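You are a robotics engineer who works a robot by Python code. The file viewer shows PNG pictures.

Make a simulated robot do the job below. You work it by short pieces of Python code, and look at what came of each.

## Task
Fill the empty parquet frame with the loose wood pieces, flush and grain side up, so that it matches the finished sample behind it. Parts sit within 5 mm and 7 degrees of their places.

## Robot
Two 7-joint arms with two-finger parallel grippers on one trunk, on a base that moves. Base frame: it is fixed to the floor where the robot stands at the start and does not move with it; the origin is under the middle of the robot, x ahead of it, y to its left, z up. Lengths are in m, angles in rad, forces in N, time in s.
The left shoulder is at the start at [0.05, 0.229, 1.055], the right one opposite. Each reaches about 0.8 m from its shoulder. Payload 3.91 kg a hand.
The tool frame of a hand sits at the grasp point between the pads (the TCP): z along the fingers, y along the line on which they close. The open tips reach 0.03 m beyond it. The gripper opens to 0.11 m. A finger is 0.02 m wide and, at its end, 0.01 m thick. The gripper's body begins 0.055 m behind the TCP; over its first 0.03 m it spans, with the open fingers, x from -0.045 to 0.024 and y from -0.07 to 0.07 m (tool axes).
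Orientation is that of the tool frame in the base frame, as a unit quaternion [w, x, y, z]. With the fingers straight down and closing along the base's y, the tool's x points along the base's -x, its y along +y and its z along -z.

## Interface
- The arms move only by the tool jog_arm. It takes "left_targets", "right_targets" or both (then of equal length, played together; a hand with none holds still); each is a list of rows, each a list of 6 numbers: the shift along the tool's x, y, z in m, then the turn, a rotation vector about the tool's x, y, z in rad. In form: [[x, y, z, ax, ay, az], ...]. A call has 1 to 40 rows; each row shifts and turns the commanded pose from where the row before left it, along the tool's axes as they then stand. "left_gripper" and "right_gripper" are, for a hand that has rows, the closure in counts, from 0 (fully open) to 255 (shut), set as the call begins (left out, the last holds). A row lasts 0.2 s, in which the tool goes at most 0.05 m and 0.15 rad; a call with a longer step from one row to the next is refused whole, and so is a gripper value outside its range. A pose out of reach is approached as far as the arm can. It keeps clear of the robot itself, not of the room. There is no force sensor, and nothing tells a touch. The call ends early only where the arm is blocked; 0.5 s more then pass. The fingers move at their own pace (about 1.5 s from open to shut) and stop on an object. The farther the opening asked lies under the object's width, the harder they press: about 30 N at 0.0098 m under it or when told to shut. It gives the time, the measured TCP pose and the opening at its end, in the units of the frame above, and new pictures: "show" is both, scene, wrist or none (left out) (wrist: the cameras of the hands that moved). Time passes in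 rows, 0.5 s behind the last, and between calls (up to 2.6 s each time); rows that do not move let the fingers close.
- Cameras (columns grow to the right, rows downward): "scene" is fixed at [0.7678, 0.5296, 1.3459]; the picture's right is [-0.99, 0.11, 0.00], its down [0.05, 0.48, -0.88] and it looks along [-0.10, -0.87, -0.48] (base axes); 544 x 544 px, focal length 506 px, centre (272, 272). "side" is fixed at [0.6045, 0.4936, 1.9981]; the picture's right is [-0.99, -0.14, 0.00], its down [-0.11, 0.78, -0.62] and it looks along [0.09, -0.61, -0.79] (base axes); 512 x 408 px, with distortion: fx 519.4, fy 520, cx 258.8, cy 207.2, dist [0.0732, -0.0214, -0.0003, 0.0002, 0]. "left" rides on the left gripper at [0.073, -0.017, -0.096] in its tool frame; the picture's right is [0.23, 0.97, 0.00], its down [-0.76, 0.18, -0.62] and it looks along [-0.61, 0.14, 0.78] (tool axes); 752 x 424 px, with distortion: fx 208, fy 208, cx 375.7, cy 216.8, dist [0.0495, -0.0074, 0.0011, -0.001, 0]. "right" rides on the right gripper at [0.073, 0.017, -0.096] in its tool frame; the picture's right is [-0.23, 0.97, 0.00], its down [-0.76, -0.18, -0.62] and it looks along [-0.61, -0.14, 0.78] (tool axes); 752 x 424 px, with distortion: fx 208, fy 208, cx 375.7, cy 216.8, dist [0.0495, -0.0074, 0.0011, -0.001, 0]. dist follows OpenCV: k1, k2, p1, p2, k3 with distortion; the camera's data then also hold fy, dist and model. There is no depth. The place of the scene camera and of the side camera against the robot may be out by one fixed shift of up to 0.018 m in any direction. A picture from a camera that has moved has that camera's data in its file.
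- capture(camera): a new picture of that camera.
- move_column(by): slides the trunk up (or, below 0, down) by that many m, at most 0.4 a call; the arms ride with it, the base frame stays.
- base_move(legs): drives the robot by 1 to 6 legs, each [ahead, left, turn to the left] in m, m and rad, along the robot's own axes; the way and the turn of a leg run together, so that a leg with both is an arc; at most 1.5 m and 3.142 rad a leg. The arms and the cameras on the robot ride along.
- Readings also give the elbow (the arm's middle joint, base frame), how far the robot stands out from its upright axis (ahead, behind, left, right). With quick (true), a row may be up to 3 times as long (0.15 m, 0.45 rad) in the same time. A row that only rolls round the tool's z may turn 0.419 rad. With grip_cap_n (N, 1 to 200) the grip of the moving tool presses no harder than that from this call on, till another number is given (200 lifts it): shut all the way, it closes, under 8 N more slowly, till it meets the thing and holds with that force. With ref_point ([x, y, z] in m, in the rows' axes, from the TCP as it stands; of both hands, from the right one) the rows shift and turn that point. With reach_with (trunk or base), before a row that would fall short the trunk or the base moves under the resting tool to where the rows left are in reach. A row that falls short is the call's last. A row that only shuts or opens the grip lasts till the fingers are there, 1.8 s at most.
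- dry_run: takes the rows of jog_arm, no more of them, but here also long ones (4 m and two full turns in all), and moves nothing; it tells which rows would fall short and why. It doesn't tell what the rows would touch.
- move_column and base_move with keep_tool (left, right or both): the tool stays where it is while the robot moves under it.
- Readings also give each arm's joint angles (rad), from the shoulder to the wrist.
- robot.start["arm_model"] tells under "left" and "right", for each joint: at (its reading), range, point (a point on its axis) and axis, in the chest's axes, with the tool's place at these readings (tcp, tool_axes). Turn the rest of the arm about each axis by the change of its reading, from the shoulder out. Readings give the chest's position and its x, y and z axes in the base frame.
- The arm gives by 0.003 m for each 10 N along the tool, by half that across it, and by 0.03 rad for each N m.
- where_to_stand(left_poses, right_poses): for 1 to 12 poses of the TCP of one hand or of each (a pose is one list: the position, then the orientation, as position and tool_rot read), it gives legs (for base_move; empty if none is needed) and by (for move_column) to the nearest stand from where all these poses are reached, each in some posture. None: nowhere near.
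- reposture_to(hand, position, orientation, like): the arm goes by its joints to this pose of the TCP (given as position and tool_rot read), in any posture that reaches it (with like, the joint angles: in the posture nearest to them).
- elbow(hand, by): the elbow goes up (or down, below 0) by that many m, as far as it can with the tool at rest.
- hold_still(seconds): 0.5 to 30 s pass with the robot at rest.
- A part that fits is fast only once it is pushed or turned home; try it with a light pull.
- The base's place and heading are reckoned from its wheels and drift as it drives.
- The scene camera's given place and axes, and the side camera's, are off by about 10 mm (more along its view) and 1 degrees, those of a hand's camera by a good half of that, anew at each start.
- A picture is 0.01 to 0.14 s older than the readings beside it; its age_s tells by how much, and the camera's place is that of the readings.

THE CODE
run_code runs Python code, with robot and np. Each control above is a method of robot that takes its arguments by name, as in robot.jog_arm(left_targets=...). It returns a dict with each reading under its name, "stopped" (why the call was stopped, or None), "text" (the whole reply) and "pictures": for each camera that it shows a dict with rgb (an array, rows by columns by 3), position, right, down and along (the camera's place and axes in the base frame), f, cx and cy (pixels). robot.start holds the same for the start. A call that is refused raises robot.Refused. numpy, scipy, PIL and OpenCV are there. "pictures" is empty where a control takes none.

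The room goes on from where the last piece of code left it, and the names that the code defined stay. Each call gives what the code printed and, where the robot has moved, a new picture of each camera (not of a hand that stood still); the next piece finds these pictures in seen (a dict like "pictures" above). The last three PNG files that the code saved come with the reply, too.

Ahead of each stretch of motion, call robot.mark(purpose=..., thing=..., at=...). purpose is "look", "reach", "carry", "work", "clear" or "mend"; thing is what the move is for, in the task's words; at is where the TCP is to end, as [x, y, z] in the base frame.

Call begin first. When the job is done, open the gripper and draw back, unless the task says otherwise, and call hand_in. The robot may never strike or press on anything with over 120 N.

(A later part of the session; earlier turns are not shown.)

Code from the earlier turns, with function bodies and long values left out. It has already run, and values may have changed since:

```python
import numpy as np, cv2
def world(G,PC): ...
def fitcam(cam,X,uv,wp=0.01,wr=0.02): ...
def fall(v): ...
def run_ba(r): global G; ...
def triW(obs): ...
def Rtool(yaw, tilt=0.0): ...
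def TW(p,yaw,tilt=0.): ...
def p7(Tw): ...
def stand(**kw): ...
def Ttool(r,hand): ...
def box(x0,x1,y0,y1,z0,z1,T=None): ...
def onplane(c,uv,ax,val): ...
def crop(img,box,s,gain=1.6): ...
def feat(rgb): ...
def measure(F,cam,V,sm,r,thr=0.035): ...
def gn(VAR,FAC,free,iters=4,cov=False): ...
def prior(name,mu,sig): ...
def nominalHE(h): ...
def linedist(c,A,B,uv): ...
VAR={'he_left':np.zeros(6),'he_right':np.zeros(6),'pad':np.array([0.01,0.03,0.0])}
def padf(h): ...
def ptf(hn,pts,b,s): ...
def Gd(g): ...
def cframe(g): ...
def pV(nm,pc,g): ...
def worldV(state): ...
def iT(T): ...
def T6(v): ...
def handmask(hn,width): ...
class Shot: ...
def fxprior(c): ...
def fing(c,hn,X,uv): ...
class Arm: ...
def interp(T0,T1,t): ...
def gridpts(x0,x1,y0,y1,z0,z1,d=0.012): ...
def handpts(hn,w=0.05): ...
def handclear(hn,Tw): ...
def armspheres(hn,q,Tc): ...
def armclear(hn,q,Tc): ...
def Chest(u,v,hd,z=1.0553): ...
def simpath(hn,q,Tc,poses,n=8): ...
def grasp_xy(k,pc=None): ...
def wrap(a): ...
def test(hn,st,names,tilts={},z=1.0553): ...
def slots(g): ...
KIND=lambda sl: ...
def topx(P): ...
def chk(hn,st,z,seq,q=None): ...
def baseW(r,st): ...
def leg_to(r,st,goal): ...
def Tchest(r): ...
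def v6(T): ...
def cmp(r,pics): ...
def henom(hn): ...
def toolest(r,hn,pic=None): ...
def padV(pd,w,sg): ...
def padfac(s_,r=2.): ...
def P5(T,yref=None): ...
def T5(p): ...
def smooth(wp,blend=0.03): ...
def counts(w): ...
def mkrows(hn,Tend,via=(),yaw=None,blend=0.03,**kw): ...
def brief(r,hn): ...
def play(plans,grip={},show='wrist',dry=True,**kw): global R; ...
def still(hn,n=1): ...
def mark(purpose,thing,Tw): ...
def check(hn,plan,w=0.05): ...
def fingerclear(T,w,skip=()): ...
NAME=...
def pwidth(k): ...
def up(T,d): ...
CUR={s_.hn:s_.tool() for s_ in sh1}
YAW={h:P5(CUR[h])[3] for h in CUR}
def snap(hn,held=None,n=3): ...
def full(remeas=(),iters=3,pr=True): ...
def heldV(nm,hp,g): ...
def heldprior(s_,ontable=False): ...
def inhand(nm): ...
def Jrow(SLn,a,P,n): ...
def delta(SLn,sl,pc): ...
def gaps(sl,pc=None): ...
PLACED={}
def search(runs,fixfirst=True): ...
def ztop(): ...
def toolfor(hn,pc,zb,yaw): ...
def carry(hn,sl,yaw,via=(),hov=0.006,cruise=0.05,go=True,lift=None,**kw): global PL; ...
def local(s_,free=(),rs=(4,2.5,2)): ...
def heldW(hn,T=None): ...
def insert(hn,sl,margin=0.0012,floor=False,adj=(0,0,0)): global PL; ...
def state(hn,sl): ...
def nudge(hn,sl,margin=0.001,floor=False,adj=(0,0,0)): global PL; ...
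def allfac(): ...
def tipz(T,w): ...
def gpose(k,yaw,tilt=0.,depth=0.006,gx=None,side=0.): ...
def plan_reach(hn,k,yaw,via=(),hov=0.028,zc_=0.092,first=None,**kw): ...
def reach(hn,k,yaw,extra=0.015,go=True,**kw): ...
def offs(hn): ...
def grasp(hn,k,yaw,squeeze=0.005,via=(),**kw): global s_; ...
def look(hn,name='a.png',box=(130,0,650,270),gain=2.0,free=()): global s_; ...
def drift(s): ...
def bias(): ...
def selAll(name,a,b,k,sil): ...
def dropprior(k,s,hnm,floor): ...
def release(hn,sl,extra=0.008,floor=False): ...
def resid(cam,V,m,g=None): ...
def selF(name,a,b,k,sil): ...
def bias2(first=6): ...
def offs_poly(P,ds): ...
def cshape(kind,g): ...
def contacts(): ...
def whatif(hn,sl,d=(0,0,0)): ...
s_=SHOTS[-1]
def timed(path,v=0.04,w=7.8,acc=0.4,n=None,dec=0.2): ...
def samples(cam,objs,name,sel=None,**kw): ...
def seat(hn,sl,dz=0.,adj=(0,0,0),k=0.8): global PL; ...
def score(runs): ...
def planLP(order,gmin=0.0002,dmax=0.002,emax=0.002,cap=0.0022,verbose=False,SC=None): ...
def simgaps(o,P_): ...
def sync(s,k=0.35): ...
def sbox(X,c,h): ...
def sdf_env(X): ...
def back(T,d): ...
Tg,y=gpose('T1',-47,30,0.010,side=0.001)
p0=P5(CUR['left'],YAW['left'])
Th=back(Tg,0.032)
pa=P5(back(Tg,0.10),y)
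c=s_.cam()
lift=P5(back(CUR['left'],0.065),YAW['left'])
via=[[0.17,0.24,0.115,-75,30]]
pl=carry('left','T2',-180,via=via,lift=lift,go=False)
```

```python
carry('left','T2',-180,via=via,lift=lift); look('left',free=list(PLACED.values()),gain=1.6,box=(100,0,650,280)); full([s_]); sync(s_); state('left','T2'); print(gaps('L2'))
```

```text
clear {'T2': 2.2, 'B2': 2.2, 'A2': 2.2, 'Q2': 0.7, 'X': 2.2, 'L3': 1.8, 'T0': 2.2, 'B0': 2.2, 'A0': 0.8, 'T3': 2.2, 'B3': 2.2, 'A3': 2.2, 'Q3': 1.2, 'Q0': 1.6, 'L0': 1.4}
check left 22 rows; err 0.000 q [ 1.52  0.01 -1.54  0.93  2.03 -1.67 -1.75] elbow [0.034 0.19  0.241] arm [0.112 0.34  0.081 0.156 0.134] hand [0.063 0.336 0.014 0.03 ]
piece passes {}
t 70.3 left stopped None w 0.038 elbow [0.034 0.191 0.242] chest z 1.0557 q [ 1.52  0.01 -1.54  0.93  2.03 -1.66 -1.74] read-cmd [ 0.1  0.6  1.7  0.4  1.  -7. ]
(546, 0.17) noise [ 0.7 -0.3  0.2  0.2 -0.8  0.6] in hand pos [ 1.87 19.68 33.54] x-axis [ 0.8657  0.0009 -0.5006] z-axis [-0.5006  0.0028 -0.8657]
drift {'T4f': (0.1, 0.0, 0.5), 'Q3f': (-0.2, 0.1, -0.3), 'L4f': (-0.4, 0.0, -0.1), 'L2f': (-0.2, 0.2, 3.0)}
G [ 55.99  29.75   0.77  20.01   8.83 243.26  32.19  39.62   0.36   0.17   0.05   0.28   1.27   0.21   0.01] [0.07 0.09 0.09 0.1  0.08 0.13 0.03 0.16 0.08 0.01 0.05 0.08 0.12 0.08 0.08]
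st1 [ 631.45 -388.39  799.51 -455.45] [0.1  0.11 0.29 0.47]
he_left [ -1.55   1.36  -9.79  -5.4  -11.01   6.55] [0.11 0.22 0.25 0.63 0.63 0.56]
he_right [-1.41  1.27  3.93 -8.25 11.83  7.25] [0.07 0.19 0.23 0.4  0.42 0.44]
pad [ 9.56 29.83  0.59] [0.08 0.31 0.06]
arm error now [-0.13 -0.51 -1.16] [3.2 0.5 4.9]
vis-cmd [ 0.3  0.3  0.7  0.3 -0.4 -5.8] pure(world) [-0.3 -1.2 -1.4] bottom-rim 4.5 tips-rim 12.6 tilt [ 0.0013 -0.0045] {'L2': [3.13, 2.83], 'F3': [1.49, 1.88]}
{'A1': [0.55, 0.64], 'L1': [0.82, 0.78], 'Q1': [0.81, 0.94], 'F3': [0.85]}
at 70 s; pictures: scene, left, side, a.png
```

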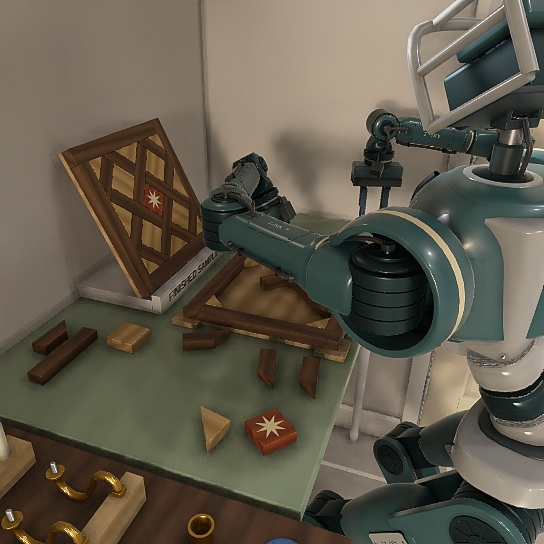

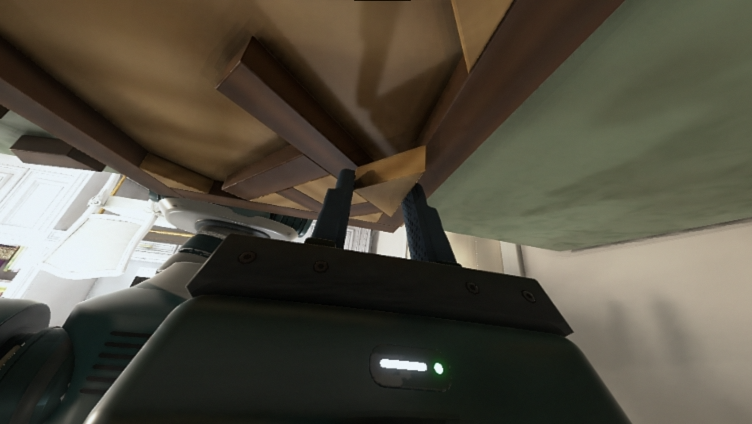

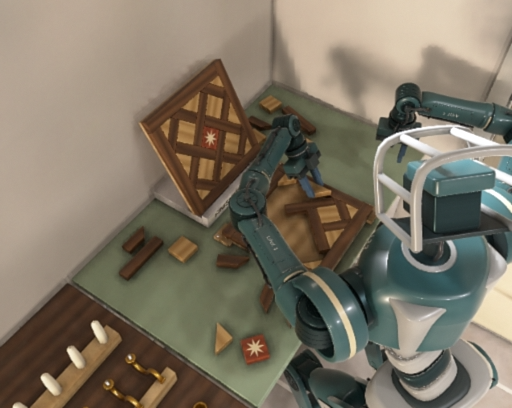

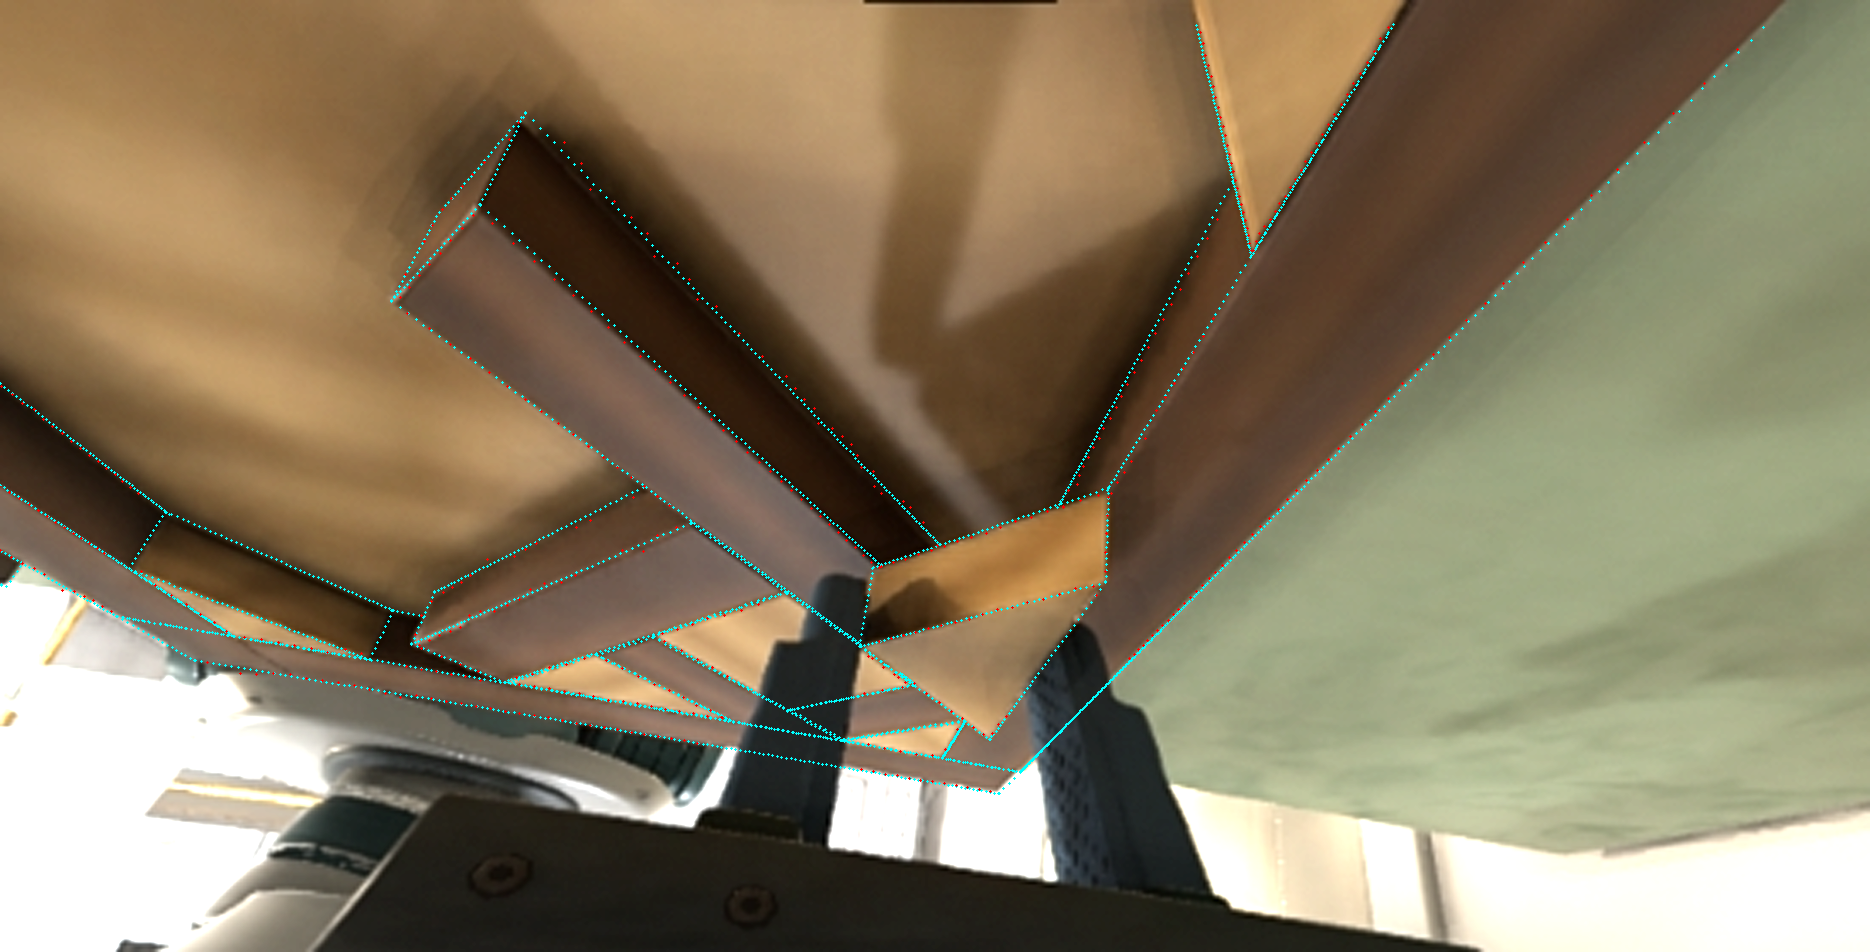

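```python
insert('left','T2',margin=0.0012); look('left',free=list(PLACED.values()),gain=1.6,box=(100,0,650,280)); state('left','T2'); whatif('left','T2'); sync(s_)
```

```text
clear {'T2': 2.2, 'B2': 2.2, 'A2': 2.2, 'Q2': 1.0, 'X': 2.2, 'L3': 1.9, 'T0': 2.2, 'B0': 2.2, 'A0': 0.9, 'T3': 2.2, 'B3': 2.2, 'A3': 2.2, 'Q3': 1.4, 'Q0': 1.5, 'L0': 1.3}
now {'L2': [2.76, 2.73], 'F3': [2.01, 2.01]} 
entry {'L2': [2.22, 2.2], 'F3': [2.2, 2.2]} 
final {'L2': [0.48, 0.46], 'F3': [1.17, 1.17]} drop 0.0132
t 71.5 left stopped None w 0.038 elbow [0.034 0.189 0.236] chest z 1.0558 q [ 1.5   0.01 -1.55  0.94  2.02 -1.64 -1.74] read-cmd [-0.4 -0.1 -0.9  0.1  0.6 -7.6]
(526, 0.12) noise [ 0.7  0.1  0.2  0.1 -0.8  0.5] in hand pos [ 1.96 19.62 33.43] x-axis [ 0.866   0.0018 -0.5   ] z-axis [-0.5     0.0029 -0.866 ]
drift {'T4f': (0.2, 0.0, 0.3), 'Q3f': (-0.1, 0.0, -1.0), 'L4f': (-0.5, -0.1, -1.8), 'L2f': (-0.1, 0.2, -1.0)}
vis-cmd [ 0.2 -0.1 -0.4  0.6 -0.5 -6.9] pure(world) [ 0.2 -0.8 -0.3] bottom-rim -6.5 tips-rim 1.5 tilt [ 0.0006 -0.0042] {'L2': [0.83, 0.63], 'F3': [1.15, 1.53]}
offset [0.8 0.9 4.8] clear {'B2': 2.2, 'A2': 1.9, 'Q2': 1.1, 'X': 2.2, 'L3': 1.9, 'T0': 2.2, 'B0': 2.2, 'A0': 0.9, 'T3': 2.2, 'B3': 2.2, 'A3': 2.2, 'Q3': 1.3, 'Q0': 1.5, 'L0': 1.2}
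arm error now [ 0.18 -0.01  0.01] [3.4 0.4 5.1]
at 72 s; pictures: scene, left, side, a.png
```

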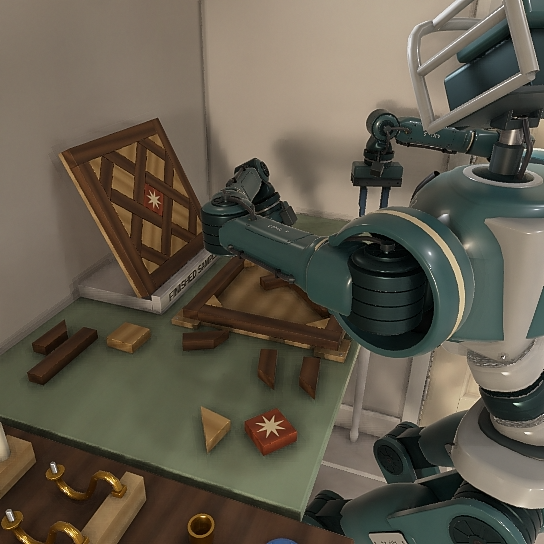

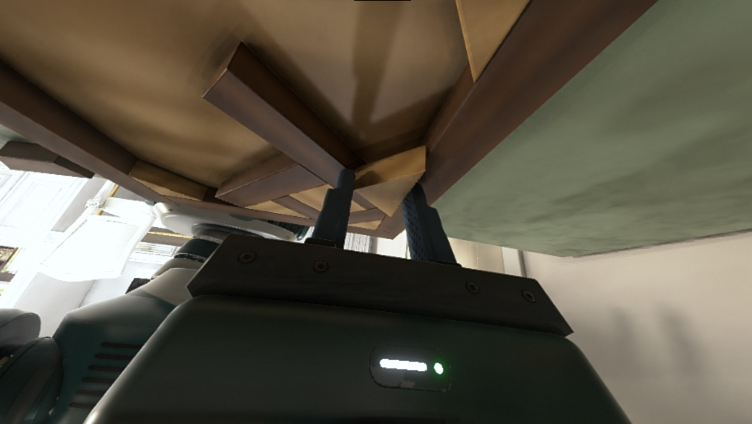

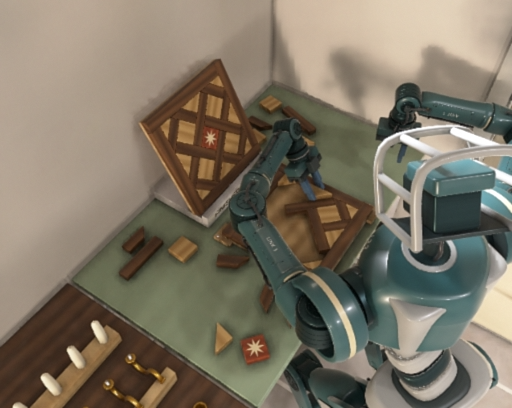

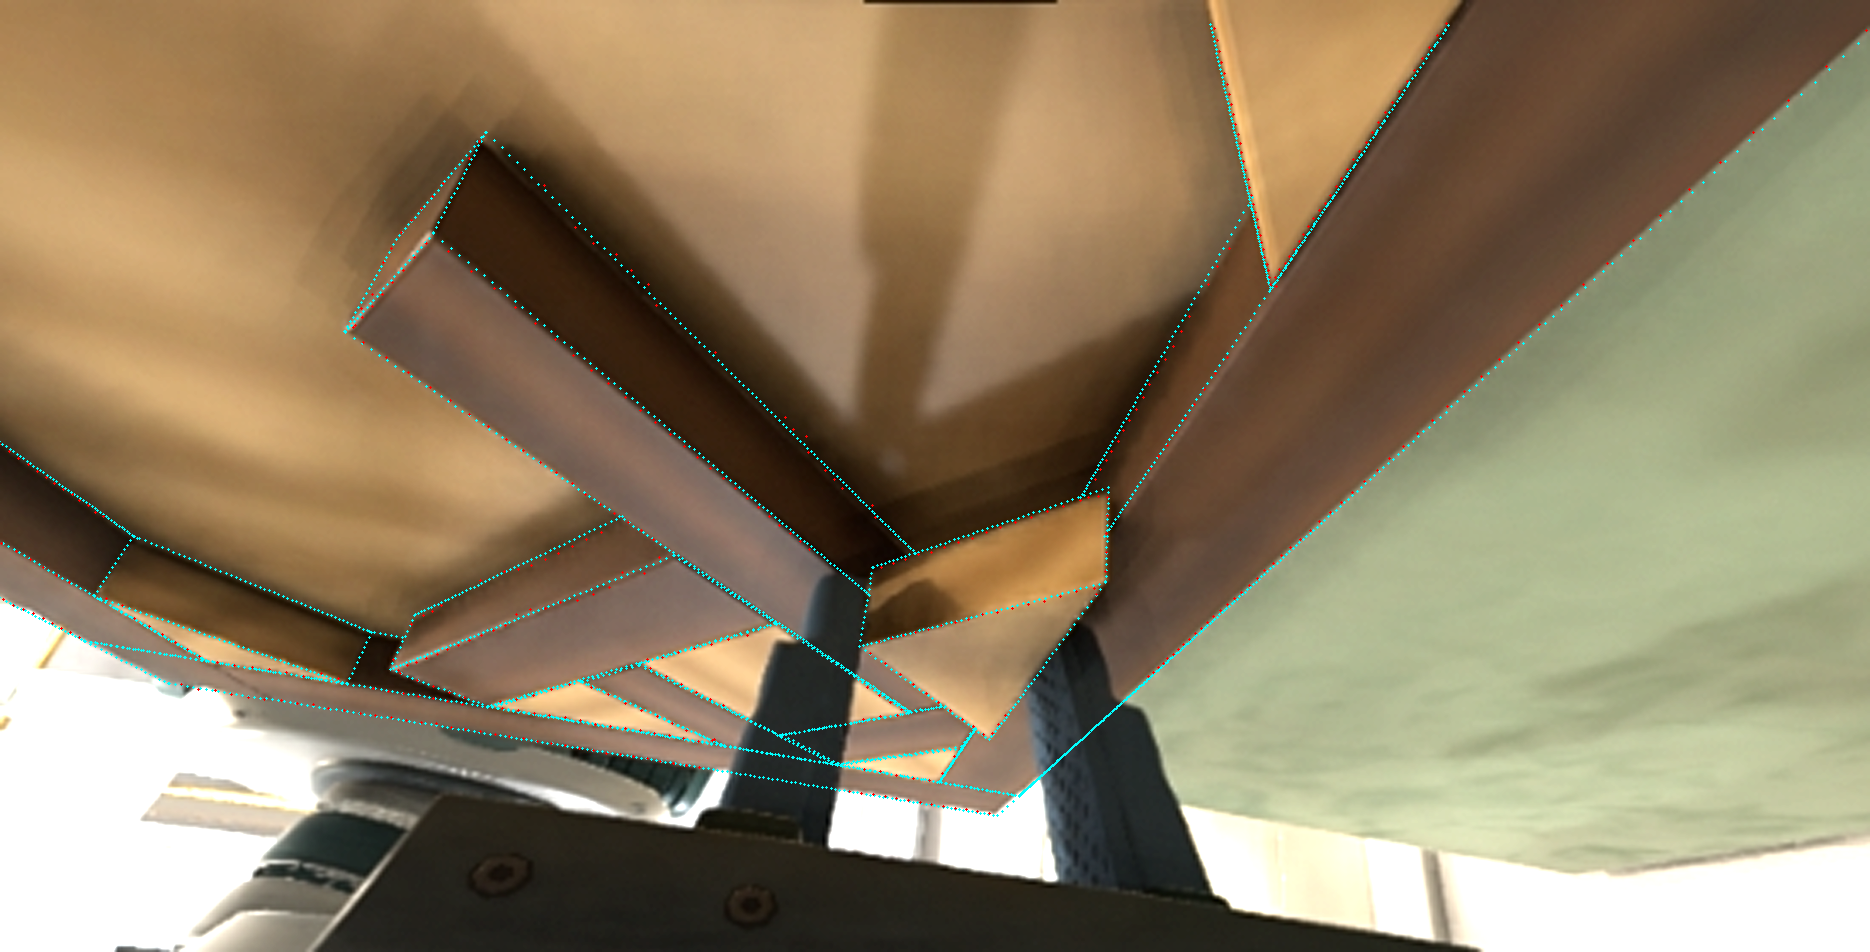

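```python
release('left','T2',0.008)
kw=dict(first=P5(up(CUR['left'],0.045),YAW['left']),via=[[0.17,0.25,0.10,-105,5]])
pl=reach('left','S1',-91,extra=0.010,go=False,**kw); print(robot.dry_run(left_targets=pl[0])['text'])
```

```text
t 72.1 left stopped None w 0.0468 elbow [0.035 0.188 0.235] chest z 1.0558 q [ 1.5   0.01 -1.55  0.93  2.02 -1.65 -1.75] read-cmd [-0.2 -0.1 -0.5  4.   0.1 -0.1]
(510, 0.14) noise [ 1.1  0.1  0.3  0.2 -0.5  0.6] 
drift {'T4f': (0.1, 0.0, 0.5), 'Q3f': (-0.0, 0.0, -0.1), 'L4f': (-0.6, -0.2, -0.6), 'L2f': (-0.2, 0.2, -3.5), 'T1f': (-0.1, 0.0, -1.3)}
moved [-0.2  0.8 -1.9] {'L2': [0.08, -0.01], 'F3': [1.99, 2.22]}
arm error now [ 0.15 -0.04 -0.13] [ 2.9  0.3 -3.1]
check left 19 rows; err 0.000 q [ 1.64  0.78 -1.71  0.8   1.67 -1.54 -1.12] elbow [0.062 0.422 0.27 ] arm [0.013 0.339 0.091 0.163 0.144] hand [0.008 0.335 0.068 0.054]
fingers {'S1': 0.005, 'L1': 0.006}
every row is in reach
at 72 s; pictures: scene, left, side, b.png
```

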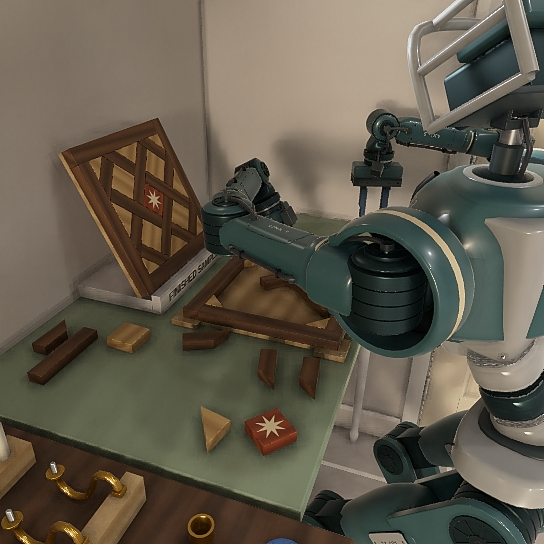

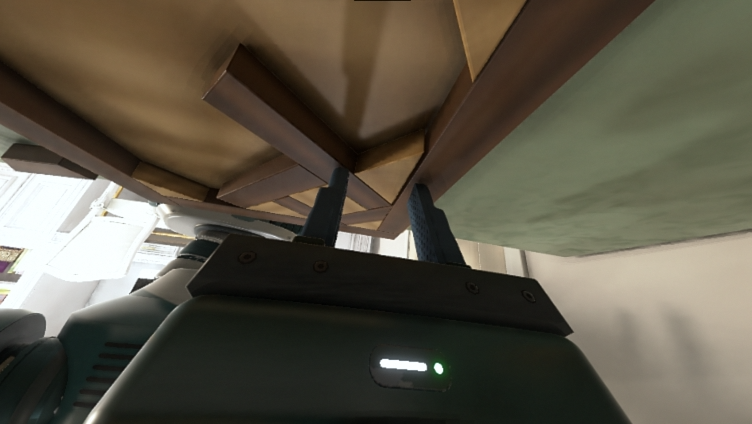

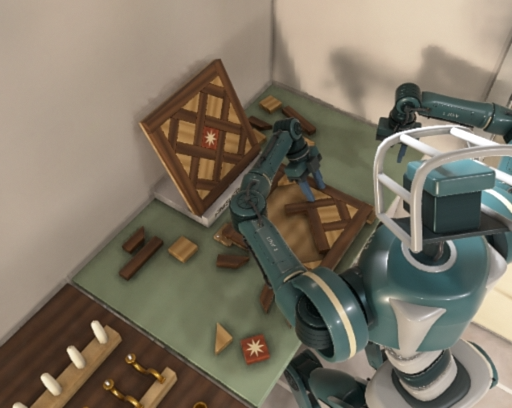

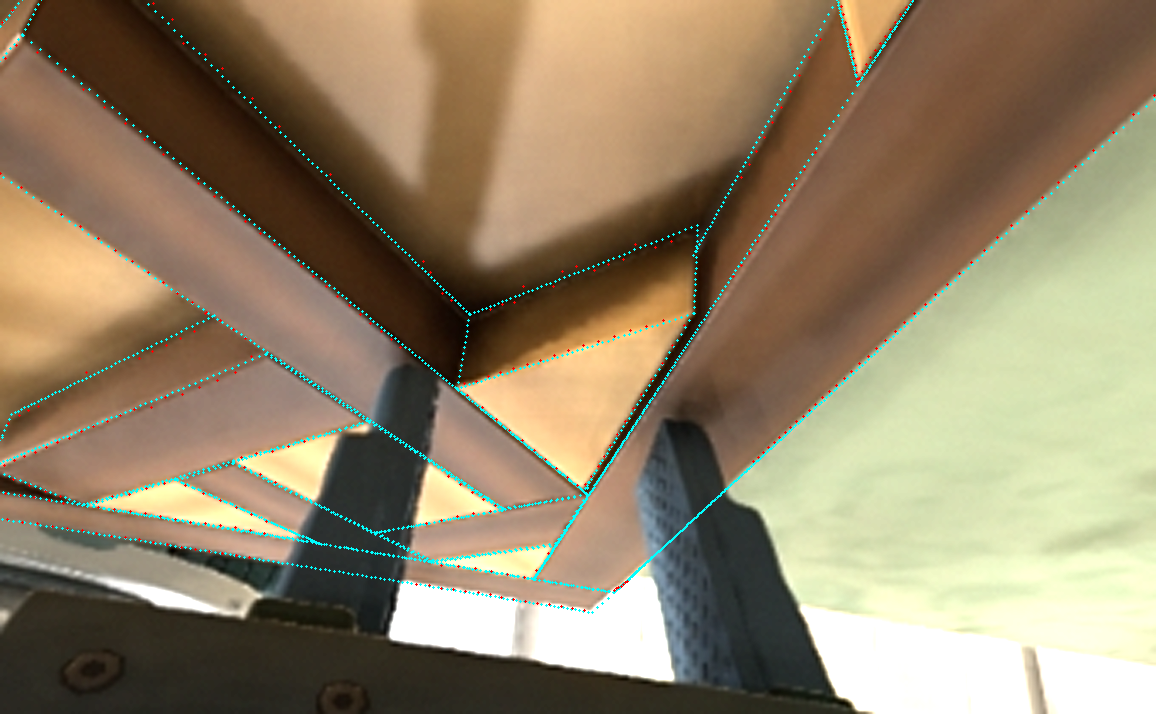

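```python
kw=dict(first=P5(up(CUR['left'],0.045),YAW['left']),via=[[0.17,0.25,0.10,-105,5]])
reach('left','S1',-91,extra=0.010,**kw); look('left',free=['S1'])
```

```text
check left 19 rows; err 0.000 q [ 1.64  0.78 -1.71  0.8   1.67 -1.54 -1.12] elbow [0.062 0.422 0.27 ] arm [0.013 0.339 0.091 0.163 0.144] hand [0.008 0.335 0.068 0.054]
fingers {'S1': 0.005, 'L1': 0.006}
t 76.5 left stopped None w 0.0391 elbow [0.062 0.428 0.271] chest z 1.0553 q [ 1.63  0.8  -1.68  0.82  1.64 -1.54 -1.12] read-cmd [ 1.6 -1.5 -0.4 -4.2 -3.9  2.2]
(358, 0.12) noise [-0.3  1.3  0.4  1.6 -1.2  1.9]
at 76 s; pictures: scene, left, side, a.png
```

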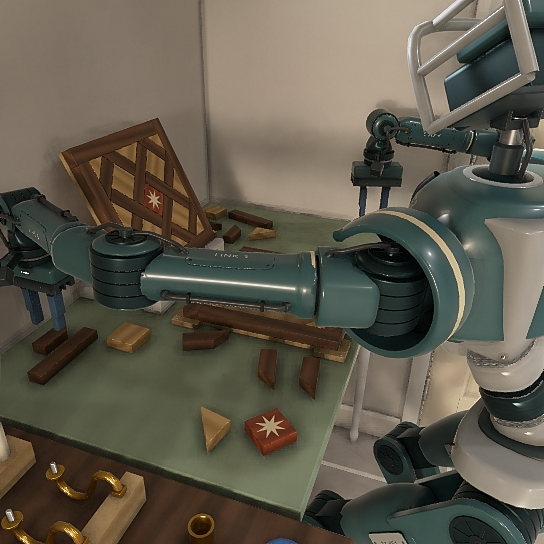

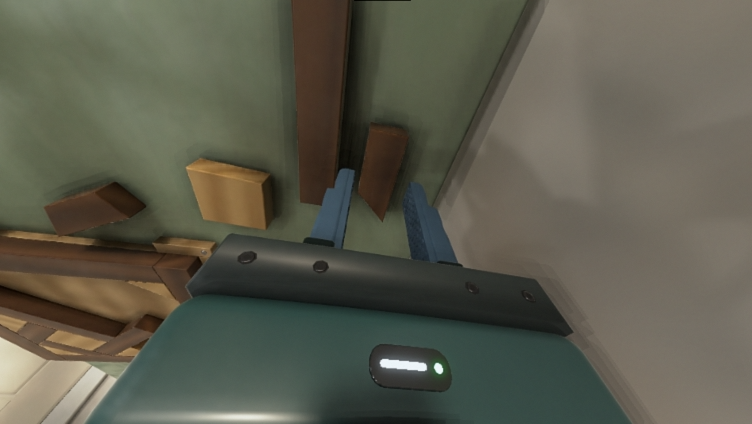

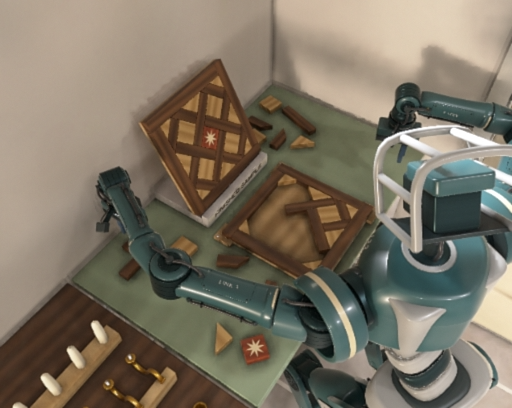

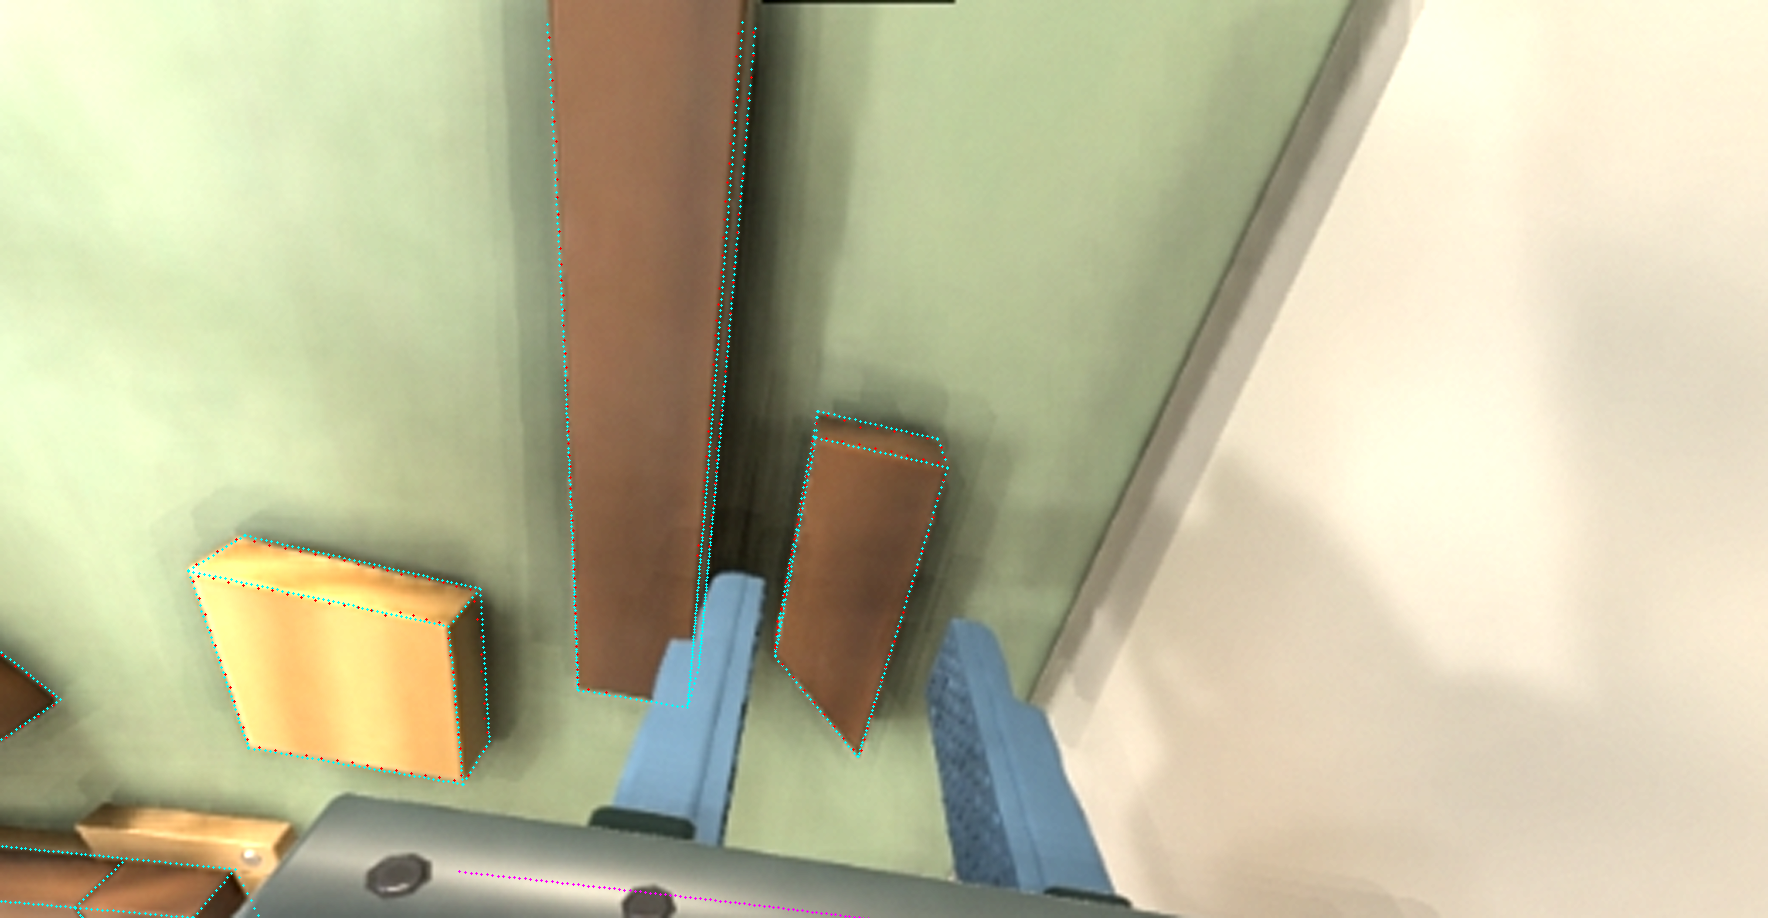

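```python
import inspect
grasp('left','S1',-91)
pl=carry('left','B2',-45,via=[[0.17,0.25,0.10,-70,0]],go=False)
```

```text
arm error now [ 0.1   0.44 -0.07] [-4.6 -2.4 -4.3]
fingers {'S1': 0.0051, 'L1': 0.006}
t 77.5 left stopped None w 0.0391 elbow [0.06  0.429 0.254] chest z 1.0578 q [ 1.58  0.79 -1.7   0.82  1.66 -1.48 -1.12] read-cmd [ 0.3 -0.4  0.3 -3.9 -4.2  3.6]
t 78.0 left stopped None w 0.0287 elbow [0.063 0.422 0.257] chest z 1.0578 q [ 1.58  0.78 -1.7   0.81  1.66 -1.48 -1.12] read-cmd [ 0.2 -0.5  0.5 -1.9  1.  -2. ]
(350, 0.13) in hand pos [ 6.01 -0.03 33.62] x-axis [-1.     -0.0003 -0.0005] z-axis [ 0.0005  0.001  -1.    ] width 0.0290
arm error now [ 0.34  0.15 -0.31] [ 0.8 -2.   1. ]
clear {'B2': 2.2, 'A2': 1.7, 'Q2': 1.1, 'X': 2.2, 'L3': 1.9, 'T0': 2.2, 'B0': 2.2, 'A0': 0.9, 'T3': 2.2, 'B3': 2.2, 'A3': 2.2, 'Q3': 1.3, 'Q0': 1.5, 'L0': 1.2}
check left 19 rows; err 0.000 q [ 1.67  0.06 -1.69  1.27  1.7  -1.5   0.86] elbow [0.042 0.206 0.288] arm [0.012 0.346 0.088 0.197 0.164] hand [0.008 0.342 0.072 0.055]
piece passes {}
at 78 s; pictures: scene, left, side, b.png
```

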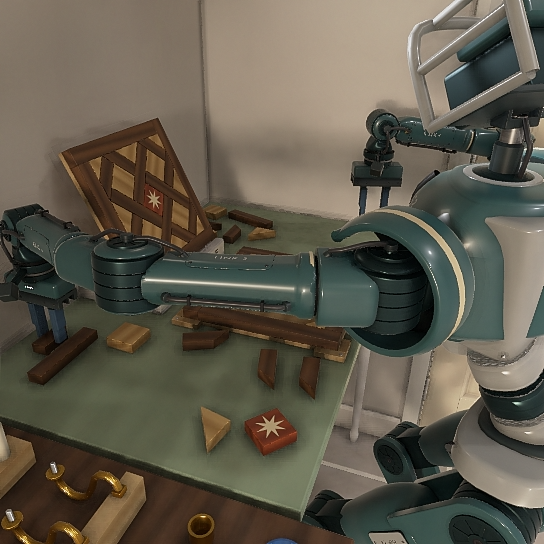

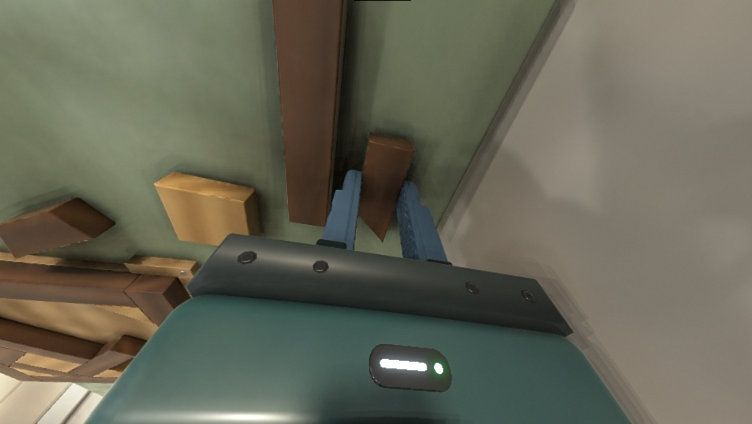

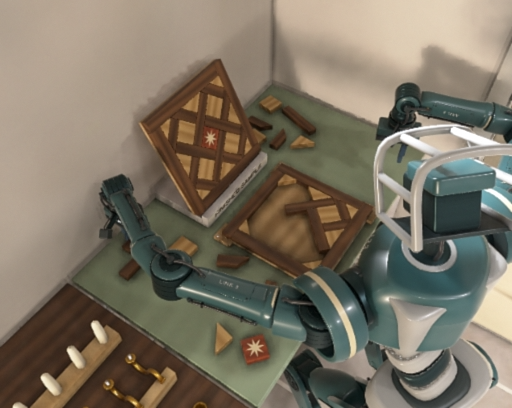

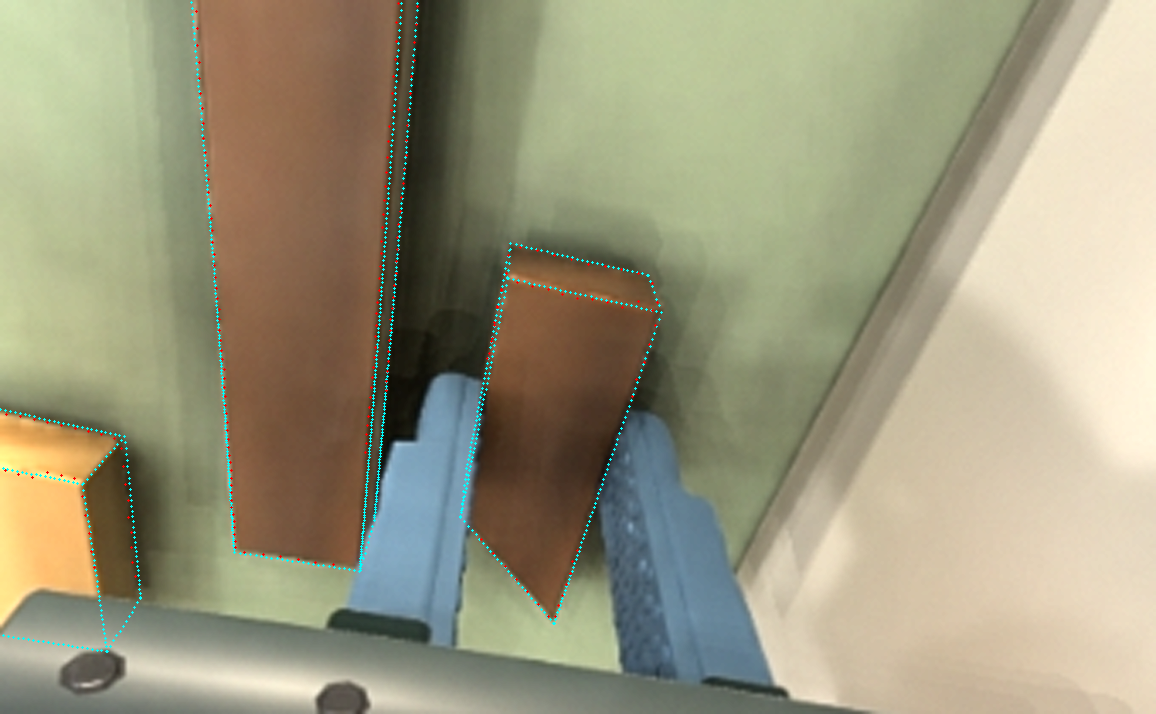

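```python
carry('left','B2',-45,via=[[0.17,0.25,0.10,-70,0]]); look('left',free=list(PLACED.values()),gain=1.6); sync(s_); state('left','B2')
```

```text
clear {'B2': 2.2, 'A2': 1.7, 'Q2': 1.1, 'X': 2.2, 'L3': 1.9, 'T0': 2.2, 'B0': 2.2, 'A0': 0.9, 'T3': 2.2, 'B3': 2.2, 'A3': 2.2, 'Q3': 1.3, 'Q0': 1.5, 'L0': 1.2}
check left 19 rows; err 0.000 q [ 1.67  0.06 -1.69  1.27  1.7  -1.5   0.86] elbow [0.042 0.206 0.288] arm [0.012 0.346 0.088 0.197 0.164] hand [0.008 0.342 0.072 0.055]
piece passes {}
t 82.2 left stopped None w 0.0284 elbow [0.041 0.208 0.29 ] chest z 1.0548 q [ 1.69  0.06 -1.7   1.27  1.72 -1.49  0.86] read-cmd [ 0.4  1.7 -0.8 -0.5  2.3  1.5]
(529, 0.07) noise [ 0.3 -0.7  0.3 -1.9  0.2  0. ] in hand pos [ 6.12 -0.09 33.62] x-axis [-1.      0.0004 -0.0004] z-axis [ 0.0004  0.0011 -1.    ]
drift {'Q3f': (-0.0, -0.0, 1.9), 'L4f': (-0.0, -0.0, 0.9), 'L2f': (-0.4, 0.6, -11.8), 'T1f': (0.1, -0.0, 0.7)}
arm error now [0.21 0.35 0.57] [ 3.6 -0.3 -1.4]
vis-cmd [-0.   0.2 -0.4 -2.8  2.3  1.4] pure(world) [ 0.3 -0.2  0.1] bottom-rim 6.8 tips-rim 19.3 tilt [-0.     -0.0036] {'L2': [2.04, 2.0], 'T2': [3.14, 2.88], 'F3': [2.66, 2.62]}
at 82 s; pictures: scene, left, side, a.png
```

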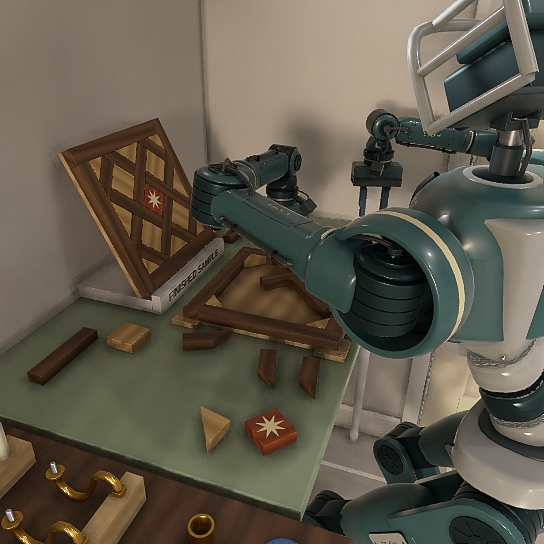

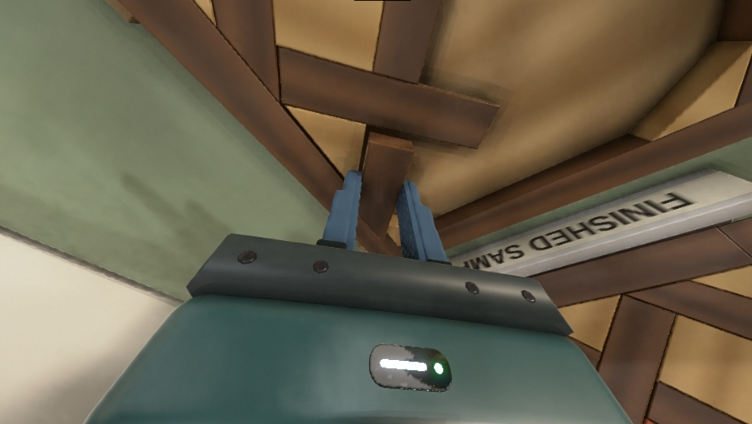

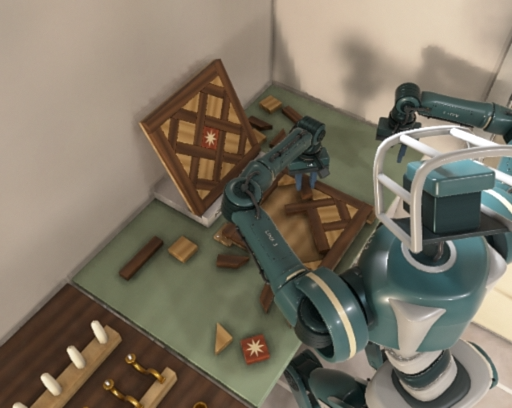

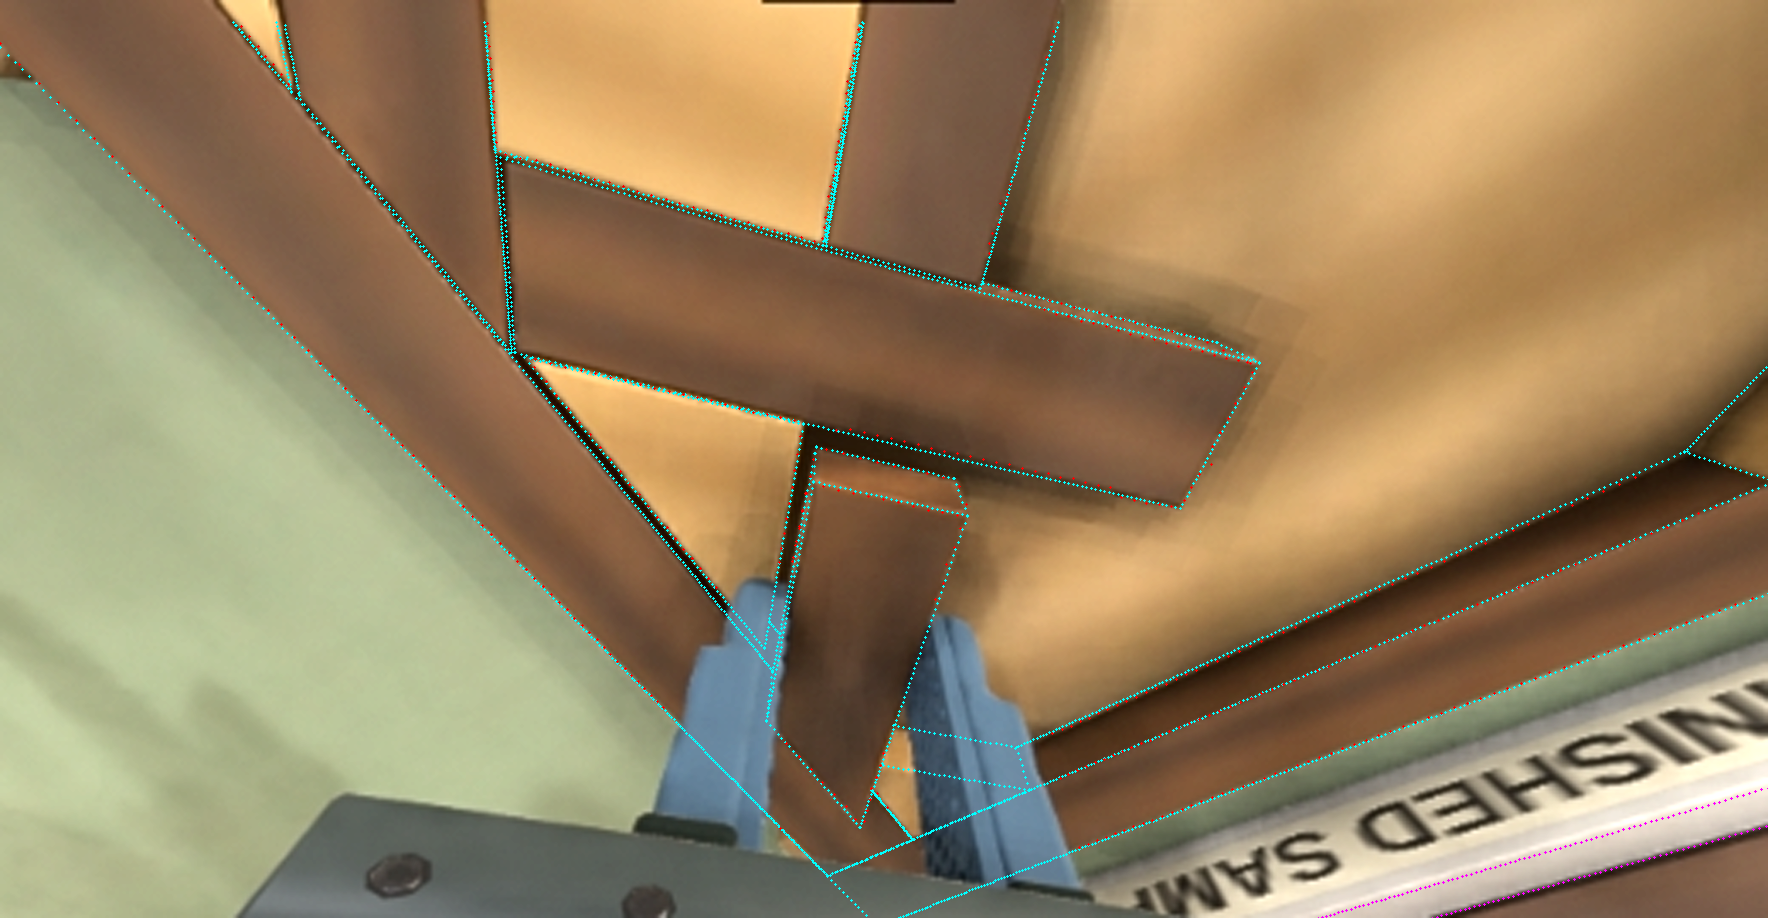

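```python
print(gaps('L2'),gaps('T2'))
im=s_.rgb if hasattr(s_,'rgb') else None
print([a for a in dir(s_) if not a.startswith('__')])
```

```text
{'A1': [0.61, 0.68], 'L1': [0.63, 0.57], 'Q1': [0.62, 0.76], 'T2': [0.42, 0.23], 'F3': [1.0]} {'L2': [0.42, 0.23], 'F3': [1.93, 2.22]}
['F', 'M', 'Tt', 'cam', 'camf', 'extra', 'fac', 'held', 'hn', 'id', 'mask', 'meas', 'objs', 'p', 'pure', 'rms', 'show', 'st', 'state', 'tool', 'vars', 'width']
at 82 s; pictures: none, as the robot has not moved
```

```python
from PIL import Image
Image.fromarray(crop(s_.p['rgb'],(250,10,520,200),6,2.2)).save('c.png')
sd=full([s_]); print(gaps('L2'),gaps('T2'),gaps('Q1'),gaps('L1')); drift(s_); state('left','B2')
```

```text
G [ 55.96  29.81   0.8   20.11   8.89 243.1   32.19  39.45   0.31   0.18   0.09   0.24   1.42   0.14  -0.06] [0.07 0.08 0.08 0.09 0.08 0.12 0.02 0.11 0.08 0.01 0.05 0.08 0.11 0.07 0.06]
st1 [ 631.37 -388.3   799.67 -455.16] [0.09 0.1  0.27 0.43]
he_left [ -1.56   1.34 -10.04  -5.84 -10.8    6.65] [0.09 0.2  0.22 0.51 0.53 0.46]
he_right [-1.44  1.4   3.7  -8.22 11.99  6.98] [0.07 0.18 0.22 0.4  0.4  0.42]
pad [ 9.56 29.69  0.63] [0.08 0.29 0.06]
{'A1': [0.66, 0.75], 'L1': [0.55, 0.51], 'Q1': [0.6, 0.71], 'T2': [0.45, 0.23], 'F3': [1.05]} {'L2': [0.45, 0.23], 'F3': [1.9, 2.2]} {'A1': [-0.12, 0.14], 'B1': [0.69, 1.06], 'L1': [0.46, 0.49], 'L2': [0.6, 0.71]} {'B1': [0.94, 1.12], 'Q1': [0.46, 0.49], 'T1': [0.81, 0.57], 'L2': [0.55, 0.51], 'F2': [0.49]}
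drift {'Q3f': (0.0, -0.0, 1.4), 'L4f': (0.0, 0.0, 0.9), 'L2f': (-0.5, 0.5, -11.7), 'T1f': (0.1, -0.0, 0.5)}
vis-cmd [-0.1  0.2 -0.3 -2.4  2.5  1.6] pure(world) [ 0.4 -0.2  0. ] bottom-rim 6.7 tips-rim 19.1 tilt [ 0.0003 -0.0034] {'L2': [2.0, 1.98], 'T2': [3.1, 2.83], 'F3': [2.6, 2.55]}
at 82 s; pictures: c.png
```

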